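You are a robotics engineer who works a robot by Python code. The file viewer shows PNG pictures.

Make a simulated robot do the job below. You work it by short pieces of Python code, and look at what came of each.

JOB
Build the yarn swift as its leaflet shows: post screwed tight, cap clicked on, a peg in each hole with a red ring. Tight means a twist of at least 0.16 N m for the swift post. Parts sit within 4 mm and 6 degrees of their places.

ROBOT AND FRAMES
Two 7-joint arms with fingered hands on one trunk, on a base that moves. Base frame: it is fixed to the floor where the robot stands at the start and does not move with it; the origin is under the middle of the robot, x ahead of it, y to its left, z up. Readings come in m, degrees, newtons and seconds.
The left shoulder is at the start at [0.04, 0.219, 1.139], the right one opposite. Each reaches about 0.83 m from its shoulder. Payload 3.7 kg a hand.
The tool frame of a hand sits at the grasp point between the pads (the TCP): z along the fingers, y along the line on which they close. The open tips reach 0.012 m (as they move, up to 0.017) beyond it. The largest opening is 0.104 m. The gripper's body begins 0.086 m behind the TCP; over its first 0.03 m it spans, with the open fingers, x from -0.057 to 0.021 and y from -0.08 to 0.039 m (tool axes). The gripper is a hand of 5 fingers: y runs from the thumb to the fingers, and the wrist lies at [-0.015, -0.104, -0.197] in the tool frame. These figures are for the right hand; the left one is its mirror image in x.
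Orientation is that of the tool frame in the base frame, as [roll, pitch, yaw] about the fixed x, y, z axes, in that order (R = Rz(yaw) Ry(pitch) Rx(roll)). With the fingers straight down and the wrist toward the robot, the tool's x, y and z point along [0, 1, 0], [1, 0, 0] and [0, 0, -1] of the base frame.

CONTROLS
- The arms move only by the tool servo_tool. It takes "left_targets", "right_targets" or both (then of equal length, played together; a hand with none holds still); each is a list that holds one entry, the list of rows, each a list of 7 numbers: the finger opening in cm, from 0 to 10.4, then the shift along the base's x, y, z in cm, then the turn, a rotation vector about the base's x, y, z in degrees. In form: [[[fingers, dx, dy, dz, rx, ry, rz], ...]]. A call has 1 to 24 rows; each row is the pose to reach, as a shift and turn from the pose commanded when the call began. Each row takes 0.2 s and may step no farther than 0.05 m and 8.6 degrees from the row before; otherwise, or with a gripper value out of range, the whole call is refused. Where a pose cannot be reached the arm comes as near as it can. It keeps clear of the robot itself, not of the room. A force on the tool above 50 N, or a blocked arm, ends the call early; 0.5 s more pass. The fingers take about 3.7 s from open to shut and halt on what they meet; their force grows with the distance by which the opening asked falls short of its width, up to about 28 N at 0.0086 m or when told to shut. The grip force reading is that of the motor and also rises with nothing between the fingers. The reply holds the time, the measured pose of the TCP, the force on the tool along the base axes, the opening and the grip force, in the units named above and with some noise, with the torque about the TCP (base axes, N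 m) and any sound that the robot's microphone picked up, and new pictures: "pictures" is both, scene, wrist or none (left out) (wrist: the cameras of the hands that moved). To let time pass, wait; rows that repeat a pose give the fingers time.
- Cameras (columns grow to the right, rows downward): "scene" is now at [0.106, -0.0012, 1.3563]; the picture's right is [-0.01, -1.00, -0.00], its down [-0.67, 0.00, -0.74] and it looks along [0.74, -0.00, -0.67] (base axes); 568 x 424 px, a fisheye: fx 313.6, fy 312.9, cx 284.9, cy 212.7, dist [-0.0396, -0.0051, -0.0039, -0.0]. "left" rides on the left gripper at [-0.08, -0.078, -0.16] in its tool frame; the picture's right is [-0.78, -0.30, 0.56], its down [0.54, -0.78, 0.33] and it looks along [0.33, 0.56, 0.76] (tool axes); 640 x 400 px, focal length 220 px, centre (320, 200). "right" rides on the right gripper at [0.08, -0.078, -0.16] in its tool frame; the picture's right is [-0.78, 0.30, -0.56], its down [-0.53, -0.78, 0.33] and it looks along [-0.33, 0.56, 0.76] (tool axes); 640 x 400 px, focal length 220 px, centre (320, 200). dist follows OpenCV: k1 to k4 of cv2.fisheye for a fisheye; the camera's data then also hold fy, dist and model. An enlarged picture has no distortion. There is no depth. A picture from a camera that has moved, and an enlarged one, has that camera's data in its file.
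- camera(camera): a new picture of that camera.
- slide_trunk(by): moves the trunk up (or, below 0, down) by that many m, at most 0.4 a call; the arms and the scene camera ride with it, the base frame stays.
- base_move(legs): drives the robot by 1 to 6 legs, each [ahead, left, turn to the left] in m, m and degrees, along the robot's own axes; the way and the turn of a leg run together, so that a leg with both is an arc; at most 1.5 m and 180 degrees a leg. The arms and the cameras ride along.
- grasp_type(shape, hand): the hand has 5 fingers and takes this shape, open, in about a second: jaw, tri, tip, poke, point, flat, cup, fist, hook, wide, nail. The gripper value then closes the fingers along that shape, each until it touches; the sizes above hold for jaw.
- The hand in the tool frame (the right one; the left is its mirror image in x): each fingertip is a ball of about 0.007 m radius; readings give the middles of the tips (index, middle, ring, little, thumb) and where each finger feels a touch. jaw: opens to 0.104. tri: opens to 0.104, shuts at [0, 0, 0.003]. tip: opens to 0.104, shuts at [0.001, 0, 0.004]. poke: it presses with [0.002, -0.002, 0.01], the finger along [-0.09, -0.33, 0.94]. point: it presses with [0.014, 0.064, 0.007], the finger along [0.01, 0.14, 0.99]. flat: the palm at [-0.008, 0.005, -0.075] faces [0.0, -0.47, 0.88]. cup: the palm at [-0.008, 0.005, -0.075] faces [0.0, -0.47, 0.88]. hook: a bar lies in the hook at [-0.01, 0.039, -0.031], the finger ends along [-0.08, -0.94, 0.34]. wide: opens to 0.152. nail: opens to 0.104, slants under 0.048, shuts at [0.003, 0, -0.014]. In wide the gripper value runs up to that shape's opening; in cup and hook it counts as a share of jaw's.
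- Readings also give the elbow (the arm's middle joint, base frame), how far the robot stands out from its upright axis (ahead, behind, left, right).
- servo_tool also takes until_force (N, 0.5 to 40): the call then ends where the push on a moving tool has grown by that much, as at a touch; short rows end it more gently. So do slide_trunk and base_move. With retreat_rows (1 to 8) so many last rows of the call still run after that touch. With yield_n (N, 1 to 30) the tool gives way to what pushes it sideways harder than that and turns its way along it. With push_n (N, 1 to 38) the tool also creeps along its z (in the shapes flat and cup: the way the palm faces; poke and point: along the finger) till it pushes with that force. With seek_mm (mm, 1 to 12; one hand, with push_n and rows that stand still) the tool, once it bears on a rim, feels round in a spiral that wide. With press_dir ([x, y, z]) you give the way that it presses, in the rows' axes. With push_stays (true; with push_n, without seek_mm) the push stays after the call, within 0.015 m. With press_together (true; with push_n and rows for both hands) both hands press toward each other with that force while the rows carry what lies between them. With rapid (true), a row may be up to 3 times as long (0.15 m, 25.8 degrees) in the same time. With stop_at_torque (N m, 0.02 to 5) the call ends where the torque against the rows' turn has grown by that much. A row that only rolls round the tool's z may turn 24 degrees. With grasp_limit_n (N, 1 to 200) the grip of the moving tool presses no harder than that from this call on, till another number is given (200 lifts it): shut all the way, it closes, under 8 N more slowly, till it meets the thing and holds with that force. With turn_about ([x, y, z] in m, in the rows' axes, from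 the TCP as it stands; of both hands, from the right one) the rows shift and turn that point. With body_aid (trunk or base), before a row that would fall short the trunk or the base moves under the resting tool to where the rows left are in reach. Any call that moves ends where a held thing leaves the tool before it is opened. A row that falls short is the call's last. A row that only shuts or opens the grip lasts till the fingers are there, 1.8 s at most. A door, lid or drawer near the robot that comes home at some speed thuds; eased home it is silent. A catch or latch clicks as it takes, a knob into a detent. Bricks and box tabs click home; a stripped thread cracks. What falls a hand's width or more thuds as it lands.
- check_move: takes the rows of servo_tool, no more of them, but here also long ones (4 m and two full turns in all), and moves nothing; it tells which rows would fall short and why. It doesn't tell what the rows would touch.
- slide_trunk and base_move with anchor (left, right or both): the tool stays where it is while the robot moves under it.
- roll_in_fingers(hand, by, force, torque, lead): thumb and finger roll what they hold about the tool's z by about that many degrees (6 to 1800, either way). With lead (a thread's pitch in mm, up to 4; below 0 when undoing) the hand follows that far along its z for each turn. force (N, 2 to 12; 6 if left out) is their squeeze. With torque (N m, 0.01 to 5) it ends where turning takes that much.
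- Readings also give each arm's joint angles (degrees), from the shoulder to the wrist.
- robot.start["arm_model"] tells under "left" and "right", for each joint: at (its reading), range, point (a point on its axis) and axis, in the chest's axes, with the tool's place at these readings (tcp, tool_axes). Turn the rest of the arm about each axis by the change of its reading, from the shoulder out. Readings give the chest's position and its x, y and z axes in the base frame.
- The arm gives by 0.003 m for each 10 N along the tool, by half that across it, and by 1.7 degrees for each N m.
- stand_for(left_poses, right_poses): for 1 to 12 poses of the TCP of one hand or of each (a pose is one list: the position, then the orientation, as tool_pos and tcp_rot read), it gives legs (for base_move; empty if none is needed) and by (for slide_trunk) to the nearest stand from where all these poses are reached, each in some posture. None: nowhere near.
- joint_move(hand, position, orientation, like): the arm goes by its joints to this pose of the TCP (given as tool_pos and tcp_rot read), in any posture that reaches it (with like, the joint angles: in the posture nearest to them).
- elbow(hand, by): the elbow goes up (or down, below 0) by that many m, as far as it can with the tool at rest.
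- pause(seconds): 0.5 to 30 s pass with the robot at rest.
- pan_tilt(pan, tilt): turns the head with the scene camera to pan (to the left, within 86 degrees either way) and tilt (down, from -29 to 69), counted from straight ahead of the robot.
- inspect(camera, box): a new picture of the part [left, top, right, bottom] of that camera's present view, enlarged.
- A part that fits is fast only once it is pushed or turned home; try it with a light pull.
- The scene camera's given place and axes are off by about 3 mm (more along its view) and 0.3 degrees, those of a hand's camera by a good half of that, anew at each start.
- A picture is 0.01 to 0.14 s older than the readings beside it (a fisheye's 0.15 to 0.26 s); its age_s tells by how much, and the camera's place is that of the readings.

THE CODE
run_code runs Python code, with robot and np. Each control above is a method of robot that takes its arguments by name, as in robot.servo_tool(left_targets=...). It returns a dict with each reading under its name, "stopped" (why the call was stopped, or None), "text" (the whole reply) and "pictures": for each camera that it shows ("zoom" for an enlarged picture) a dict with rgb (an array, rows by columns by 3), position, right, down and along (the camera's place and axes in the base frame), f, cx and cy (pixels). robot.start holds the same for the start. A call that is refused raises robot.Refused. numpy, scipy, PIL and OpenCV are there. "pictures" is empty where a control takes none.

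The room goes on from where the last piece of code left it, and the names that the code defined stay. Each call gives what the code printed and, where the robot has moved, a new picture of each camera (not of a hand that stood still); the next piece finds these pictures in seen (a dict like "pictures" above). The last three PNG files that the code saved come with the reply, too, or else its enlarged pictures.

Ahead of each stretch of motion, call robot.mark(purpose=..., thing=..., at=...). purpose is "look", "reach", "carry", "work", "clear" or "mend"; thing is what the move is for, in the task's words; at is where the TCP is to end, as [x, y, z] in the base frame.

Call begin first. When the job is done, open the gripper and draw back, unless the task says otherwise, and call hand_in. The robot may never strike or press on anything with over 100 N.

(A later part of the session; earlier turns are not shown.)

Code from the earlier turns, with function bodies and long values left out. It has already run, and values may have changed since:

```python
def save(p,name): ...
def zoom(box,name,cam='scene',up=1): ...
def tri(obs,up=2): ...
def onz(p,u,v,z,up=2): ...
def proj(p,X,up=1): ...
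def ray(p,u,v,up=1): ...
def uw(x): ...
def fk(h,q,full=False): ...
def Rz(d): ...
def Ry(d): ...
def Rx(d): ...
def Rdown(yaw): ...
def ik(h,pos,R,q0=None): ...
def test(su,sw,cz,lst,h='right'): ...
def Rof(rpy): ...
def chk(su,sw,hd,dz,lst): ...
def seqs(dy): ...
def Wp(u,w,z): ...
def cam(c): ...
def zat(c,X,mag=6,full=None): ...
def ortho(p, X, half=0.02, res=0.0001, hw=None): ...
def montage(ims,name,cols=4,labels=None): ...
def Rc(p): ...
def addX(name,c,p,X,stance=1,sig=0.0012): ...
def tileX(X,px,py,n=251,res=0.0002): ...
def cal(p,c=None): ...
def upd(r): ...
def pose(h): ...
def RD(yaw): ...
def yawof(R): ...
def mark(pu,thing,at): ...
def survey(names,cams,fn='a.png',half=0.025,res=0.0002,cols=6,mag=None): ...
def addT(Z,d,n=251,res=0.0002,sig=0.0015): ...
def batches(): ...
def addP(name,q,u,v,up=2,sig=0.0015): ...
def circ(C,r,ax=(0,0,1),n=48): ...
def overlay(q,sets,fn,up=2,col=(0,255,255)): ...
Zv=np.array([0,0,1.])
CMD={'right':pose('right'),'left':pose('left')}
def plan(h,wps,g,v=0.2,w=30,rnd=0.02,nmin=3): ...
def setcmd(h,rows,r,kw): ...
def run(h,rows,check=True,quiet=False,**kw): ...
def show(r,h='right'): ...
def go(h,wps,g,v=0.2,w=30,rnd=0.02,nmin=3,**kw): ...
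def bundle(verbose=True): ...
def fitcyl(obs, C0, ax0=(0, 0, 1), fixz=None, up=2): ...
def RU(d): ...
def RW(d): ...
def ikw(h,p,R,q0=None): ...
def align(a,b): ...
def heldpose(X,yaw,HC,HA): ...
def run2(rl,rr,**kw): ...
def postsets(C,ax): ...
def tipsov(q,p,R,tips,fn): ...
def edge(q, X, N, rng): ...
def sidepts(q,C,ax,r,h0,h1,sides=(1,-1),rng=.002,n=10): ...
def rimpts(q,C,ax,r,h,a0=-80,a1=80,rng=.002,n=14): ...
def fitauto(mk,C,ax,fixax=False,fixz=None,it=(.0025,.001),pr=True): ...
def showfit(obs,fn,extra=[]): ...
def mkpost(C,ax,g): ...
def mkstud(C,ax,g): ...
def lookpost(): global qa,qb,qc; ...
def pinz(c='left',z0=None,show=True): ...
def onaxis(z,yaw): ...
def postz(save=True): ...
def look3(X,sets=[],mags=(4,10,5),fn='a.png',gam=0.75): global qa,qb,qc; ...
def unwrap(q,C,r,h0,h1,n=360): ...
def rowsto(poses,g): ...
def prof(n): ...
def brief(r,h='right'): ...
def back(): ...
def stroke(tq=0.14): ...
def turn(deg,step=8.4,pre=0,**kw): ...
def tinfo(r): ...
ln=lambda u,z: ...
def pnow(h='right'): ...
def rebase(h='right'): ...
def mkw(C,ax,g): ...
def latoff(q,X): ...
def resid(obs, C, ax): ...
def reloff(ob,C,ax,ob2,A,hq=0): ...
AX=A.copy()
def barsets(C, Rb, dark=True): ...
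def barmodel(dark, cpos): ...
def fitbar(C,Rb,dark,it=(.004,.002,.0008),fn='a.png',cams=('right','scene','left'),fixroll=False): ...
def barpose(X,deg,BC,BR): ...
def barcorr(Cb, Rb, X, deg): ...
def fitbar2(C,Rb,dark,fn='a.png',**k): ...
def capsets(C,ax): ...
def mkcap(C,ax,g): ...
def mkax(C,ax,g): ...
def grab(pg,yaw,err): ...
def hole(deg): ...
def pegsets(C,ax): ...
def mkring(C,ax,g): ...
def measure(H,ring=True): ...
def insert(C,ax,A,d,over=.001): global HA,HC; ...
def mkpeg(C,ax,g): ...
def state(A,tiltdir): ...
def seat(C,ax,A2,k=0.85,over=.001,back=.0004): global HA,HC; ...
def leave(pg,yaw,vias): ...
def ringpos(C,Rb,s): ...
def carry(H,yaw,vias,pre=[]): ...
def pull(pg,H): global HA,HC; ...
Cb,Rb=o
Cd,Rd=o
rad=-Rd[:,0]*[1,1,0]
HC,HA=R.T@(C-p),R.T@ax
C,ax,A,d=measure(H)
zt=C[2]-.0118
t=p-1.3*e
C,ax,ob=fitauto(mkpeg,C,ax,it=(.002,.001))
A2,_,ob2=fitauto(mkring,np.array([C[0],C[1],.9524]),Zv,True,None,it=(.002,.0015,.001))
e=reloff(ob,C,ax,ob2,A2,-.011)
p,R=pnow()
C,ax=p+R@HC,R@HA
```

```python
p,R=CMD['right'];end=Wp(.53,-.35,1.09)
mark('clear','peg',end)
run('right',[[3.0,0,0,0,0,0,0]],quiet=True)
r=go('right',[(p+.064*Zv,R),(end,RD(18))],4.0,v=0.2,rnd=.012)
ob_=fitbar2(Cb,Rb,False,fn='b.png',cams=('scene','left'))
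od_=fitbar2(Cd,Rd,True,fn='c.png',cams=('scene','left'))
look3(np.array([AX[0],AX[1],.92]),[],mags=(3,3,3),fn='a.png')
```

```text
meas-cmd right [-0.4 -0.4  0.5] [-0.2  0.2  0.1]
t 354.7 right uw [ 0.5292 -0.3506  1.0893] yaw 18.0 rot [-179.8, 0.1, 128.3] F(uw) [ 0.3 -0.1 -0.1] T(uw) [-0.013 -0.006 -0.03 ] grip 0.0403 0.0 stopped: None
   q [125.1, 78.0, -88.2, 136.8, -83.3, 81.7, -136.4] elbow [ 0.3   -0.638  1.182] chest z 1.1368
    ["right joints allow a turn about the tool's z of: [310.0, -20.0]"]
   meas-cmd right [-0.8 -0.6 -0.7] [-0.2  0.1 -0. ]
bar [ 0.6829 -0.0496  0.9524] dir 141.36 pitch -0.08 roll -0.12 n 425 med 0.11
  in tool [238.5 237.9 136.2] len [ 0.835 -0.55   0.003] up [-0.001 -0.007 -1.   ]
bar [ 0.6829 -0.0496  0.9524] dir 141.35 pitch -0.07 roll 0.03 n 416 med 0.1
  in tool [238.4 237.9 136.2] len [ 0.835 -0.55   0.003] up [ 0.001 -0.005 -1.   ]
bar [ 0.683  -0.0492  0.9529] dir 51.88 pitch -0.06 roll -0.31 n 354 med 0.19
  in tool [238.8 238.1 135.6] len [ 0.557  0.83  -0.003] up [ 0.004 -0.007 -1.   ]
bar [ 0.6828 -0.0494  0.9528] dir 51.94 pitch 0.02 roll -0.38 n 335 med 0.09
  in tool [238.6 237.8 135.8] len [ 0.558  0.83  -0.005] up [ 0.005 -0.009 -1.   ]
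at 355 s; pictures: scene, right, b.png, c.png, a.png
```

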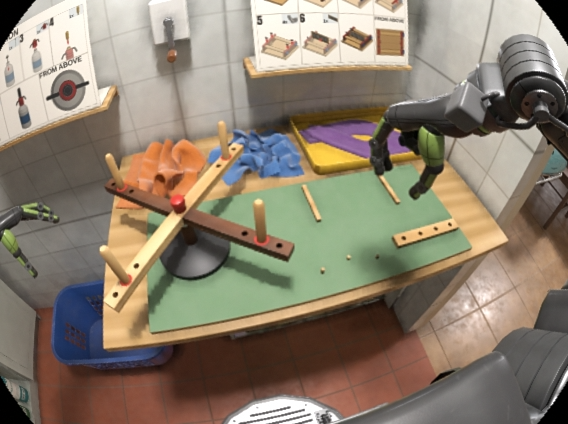

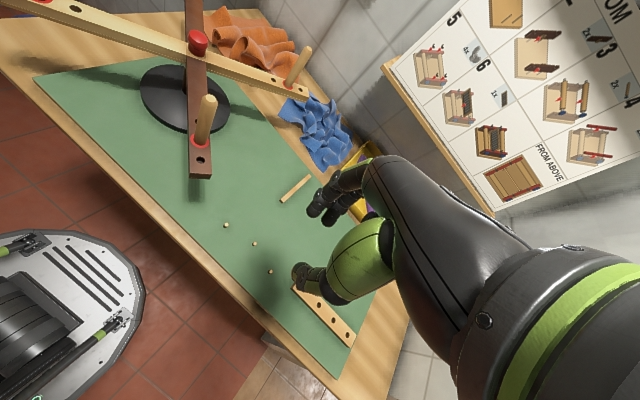

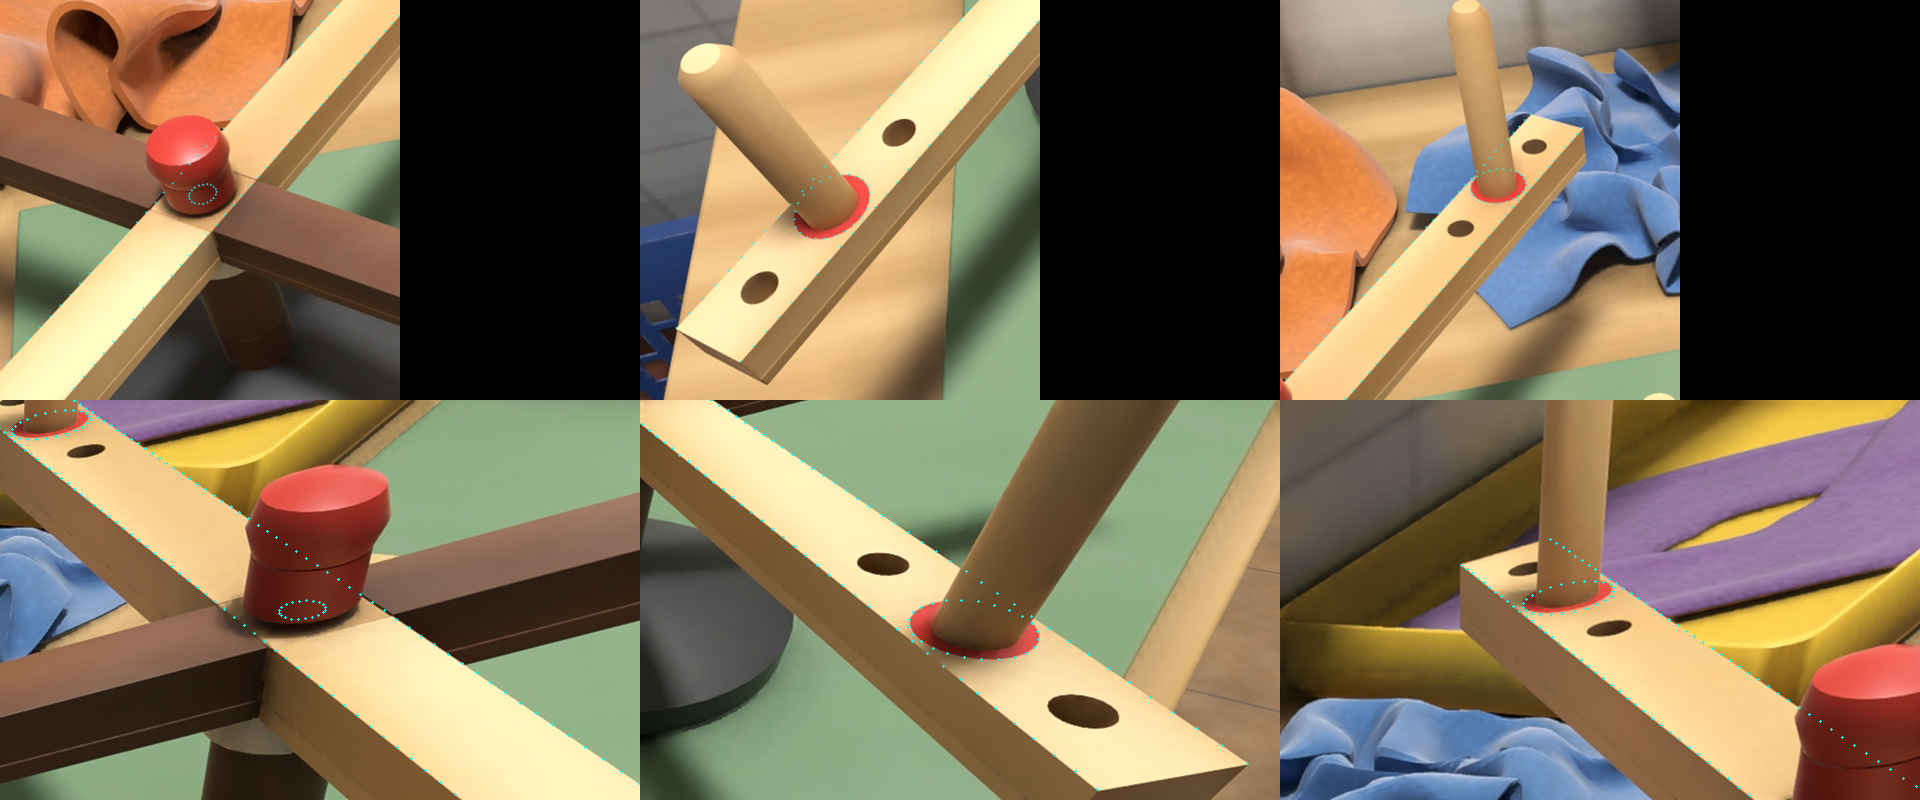

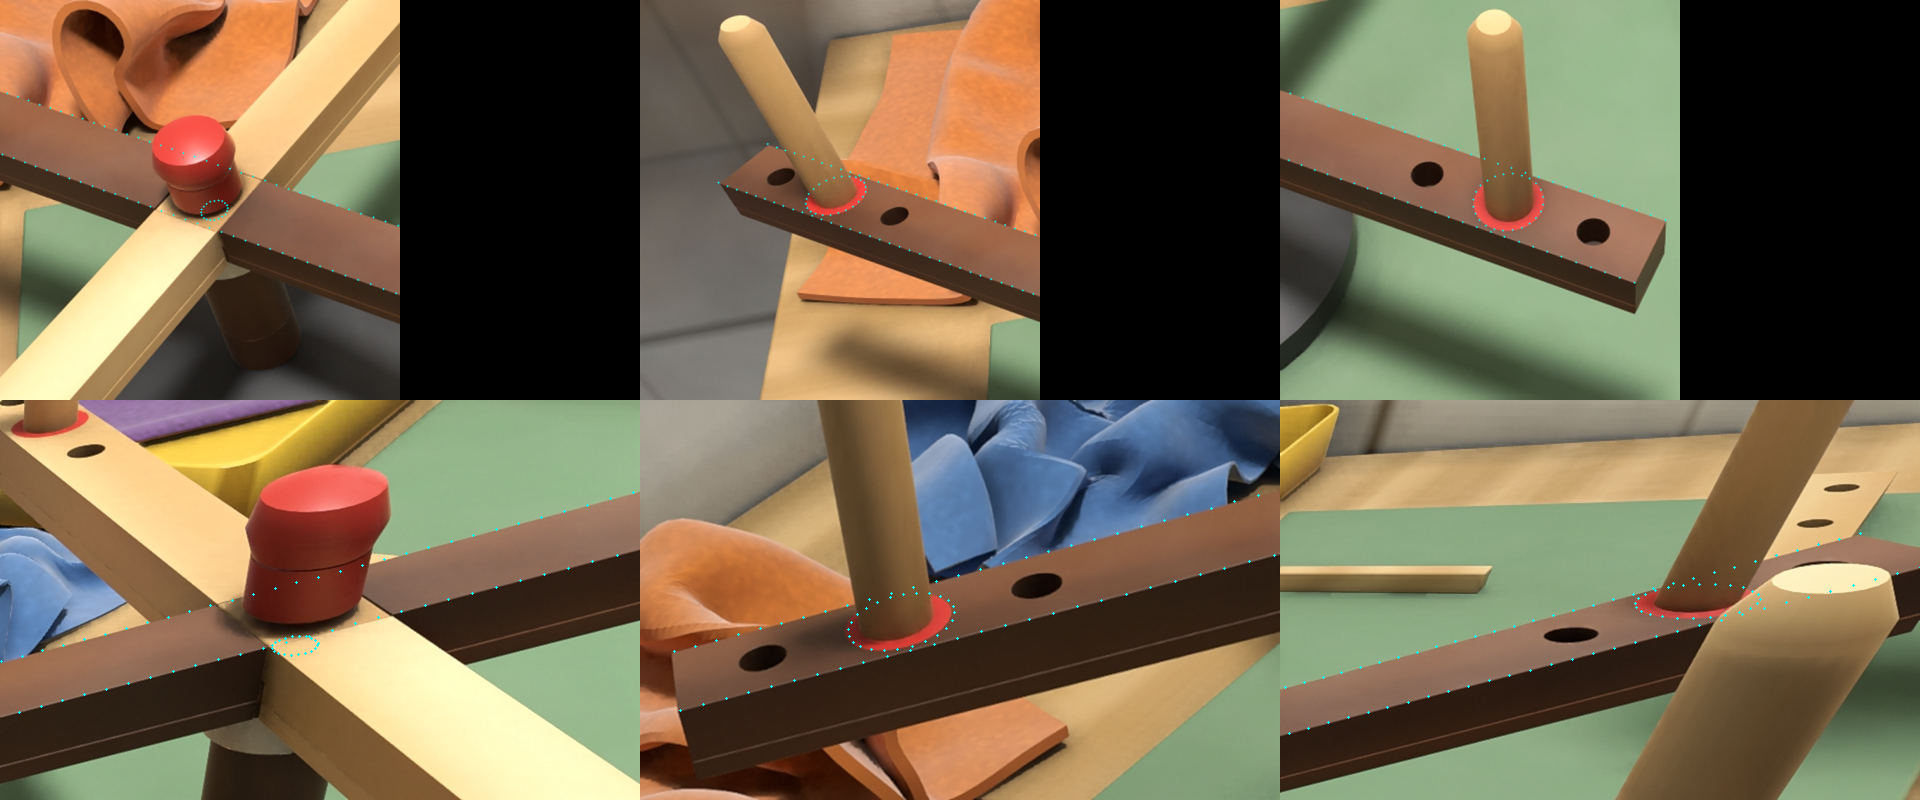

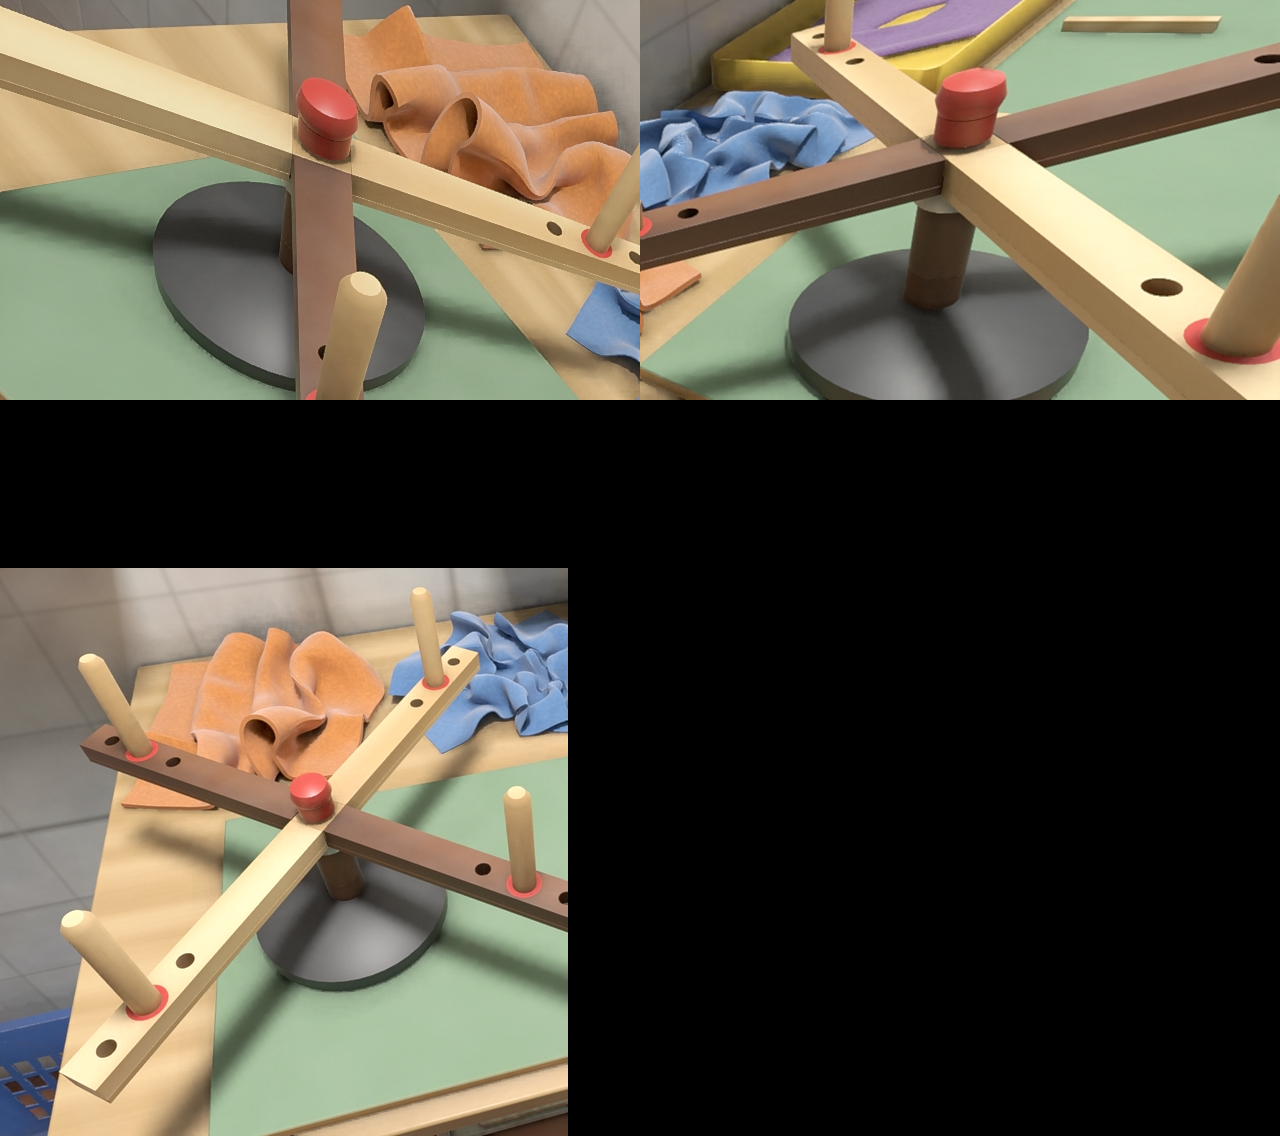

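```python
for nm,(c_,r_),s in (('peg1',od_,1),('peg2',ob_,1),('peg3',ob_,-1),('peg4',od_,-1)):
    X=ringpos(c_,r_,s)
    try:
        look3(X+.04*Zv,[],mags=(4,4,5),fn='a.png')
        C,ax,ob=fitauto(mkpeg,X,Zv,it=(.004,.002,.001));print(nm,'shoulder-ring mm',(uw(C-X)*1000).round(1),'tilt',np.degrees(np.arccos(ax[2])).round(1))
    except Exception as ex: print(nm,ex)
```

```text
peg1 'NoneType' object is not subscriptable
peg2 'NoneType' object is not subscriptable
fit [ 0.8073 -0.1494  0.952 ] tilt uw deg [1.33 1.06] n 110 med res 0.17 out 9
peg3 shoulder-ring mm [-0.6  0.1 -0.8] tilt 1.7
fit [ 0.5842 -0.1757  0.953 ] tilt uw deg [0.06 0.61] n 114 med res 0.16 out 9
peg4 shoulder-ring mm [ 0.  -0.3  0.2] tilt 0.6
at 355 s; pictures: a.png
```

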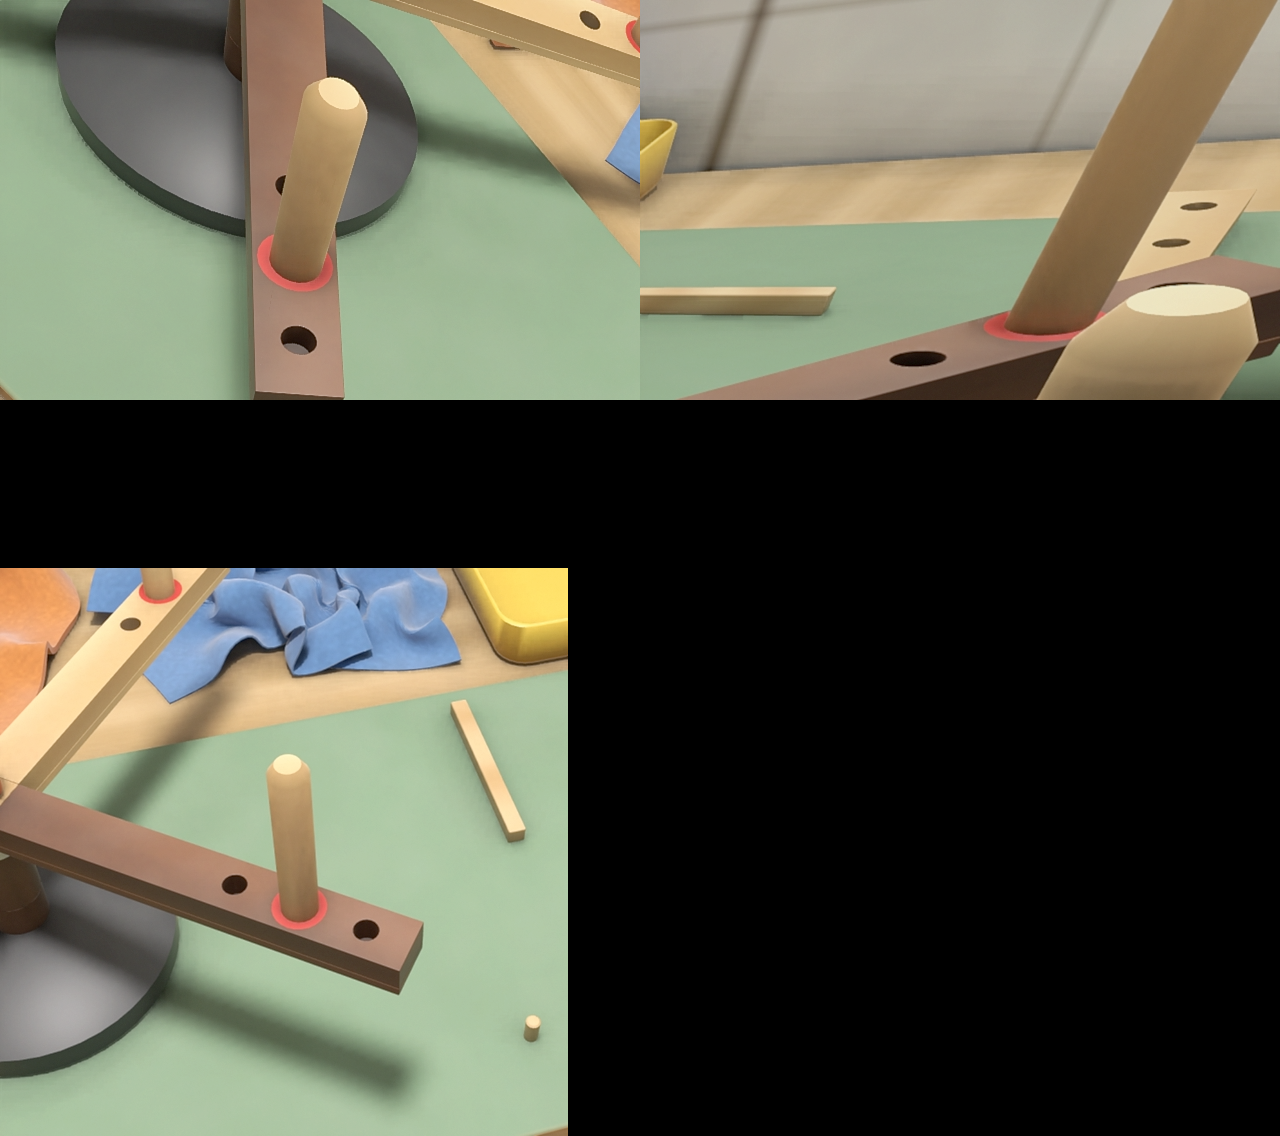

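```python
for fn,(c_,r_) in (('a.png',od_),('b.png',ob_)):
    X=ringpos(c_,r_,1);look3(X+.045*Zv,pegsets(X,Zv),mags=(4,2.2,5),fn=fn)
```

```text
at 355 s; pictures: a.png, b.png
```

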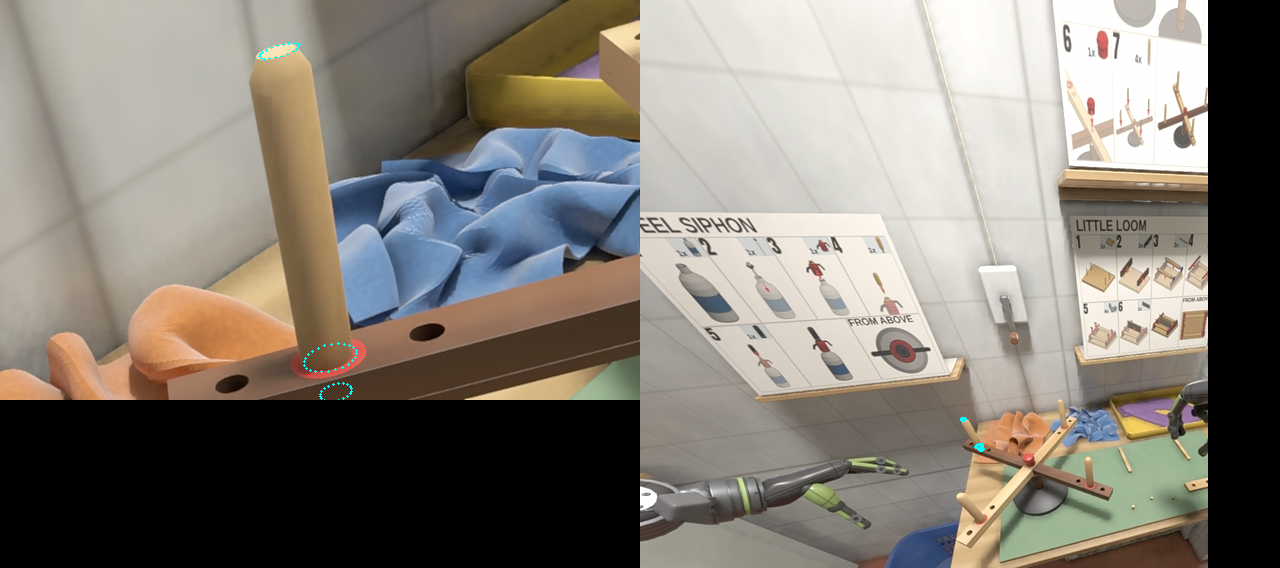

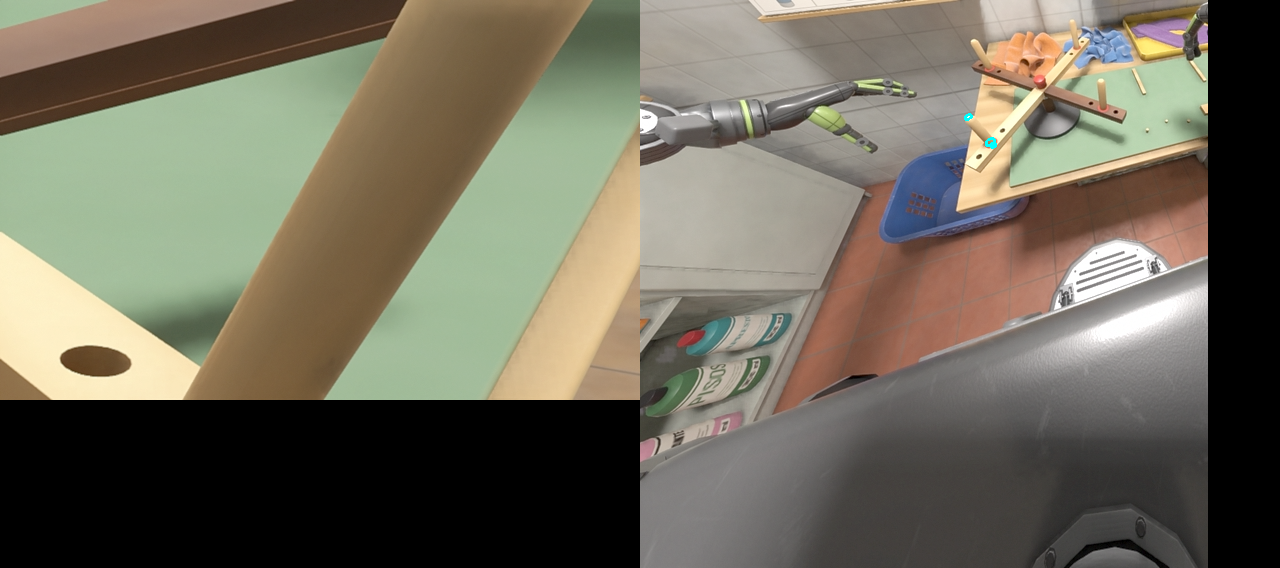

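```python
X=ringpos(*ob_,1);look3(X+.045*Zv,pegsets(X,Zv),mags=(4,9,2),fn='b.png')
```

```text
at 355 s; pictures: b.png
```

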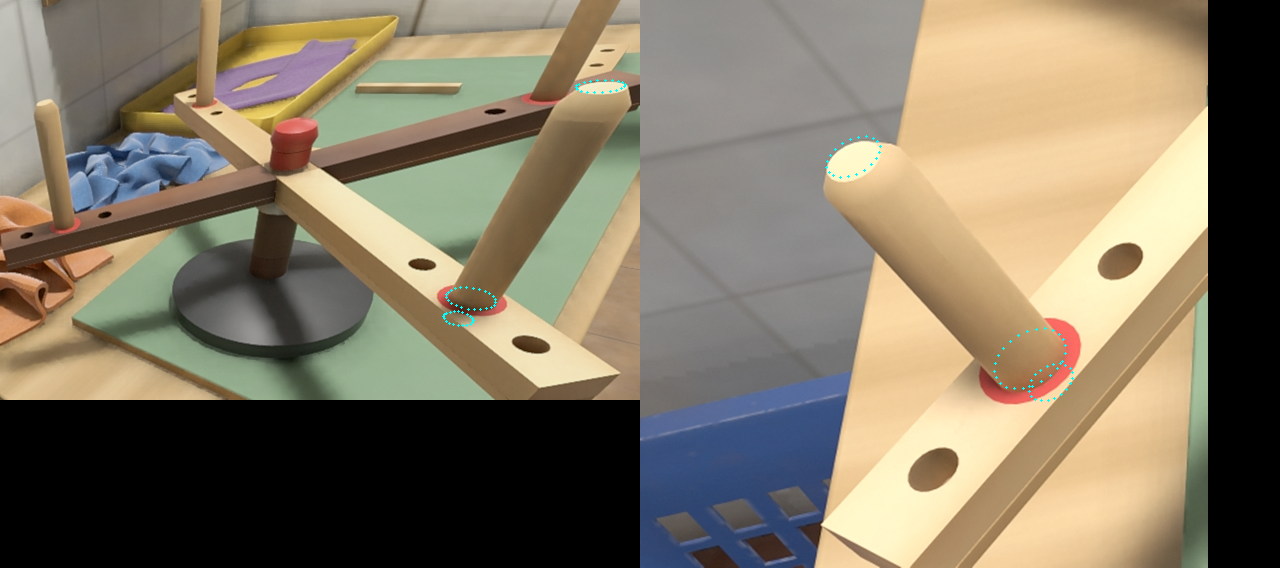

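Request:
hand_in()

```text
Handed in.
```

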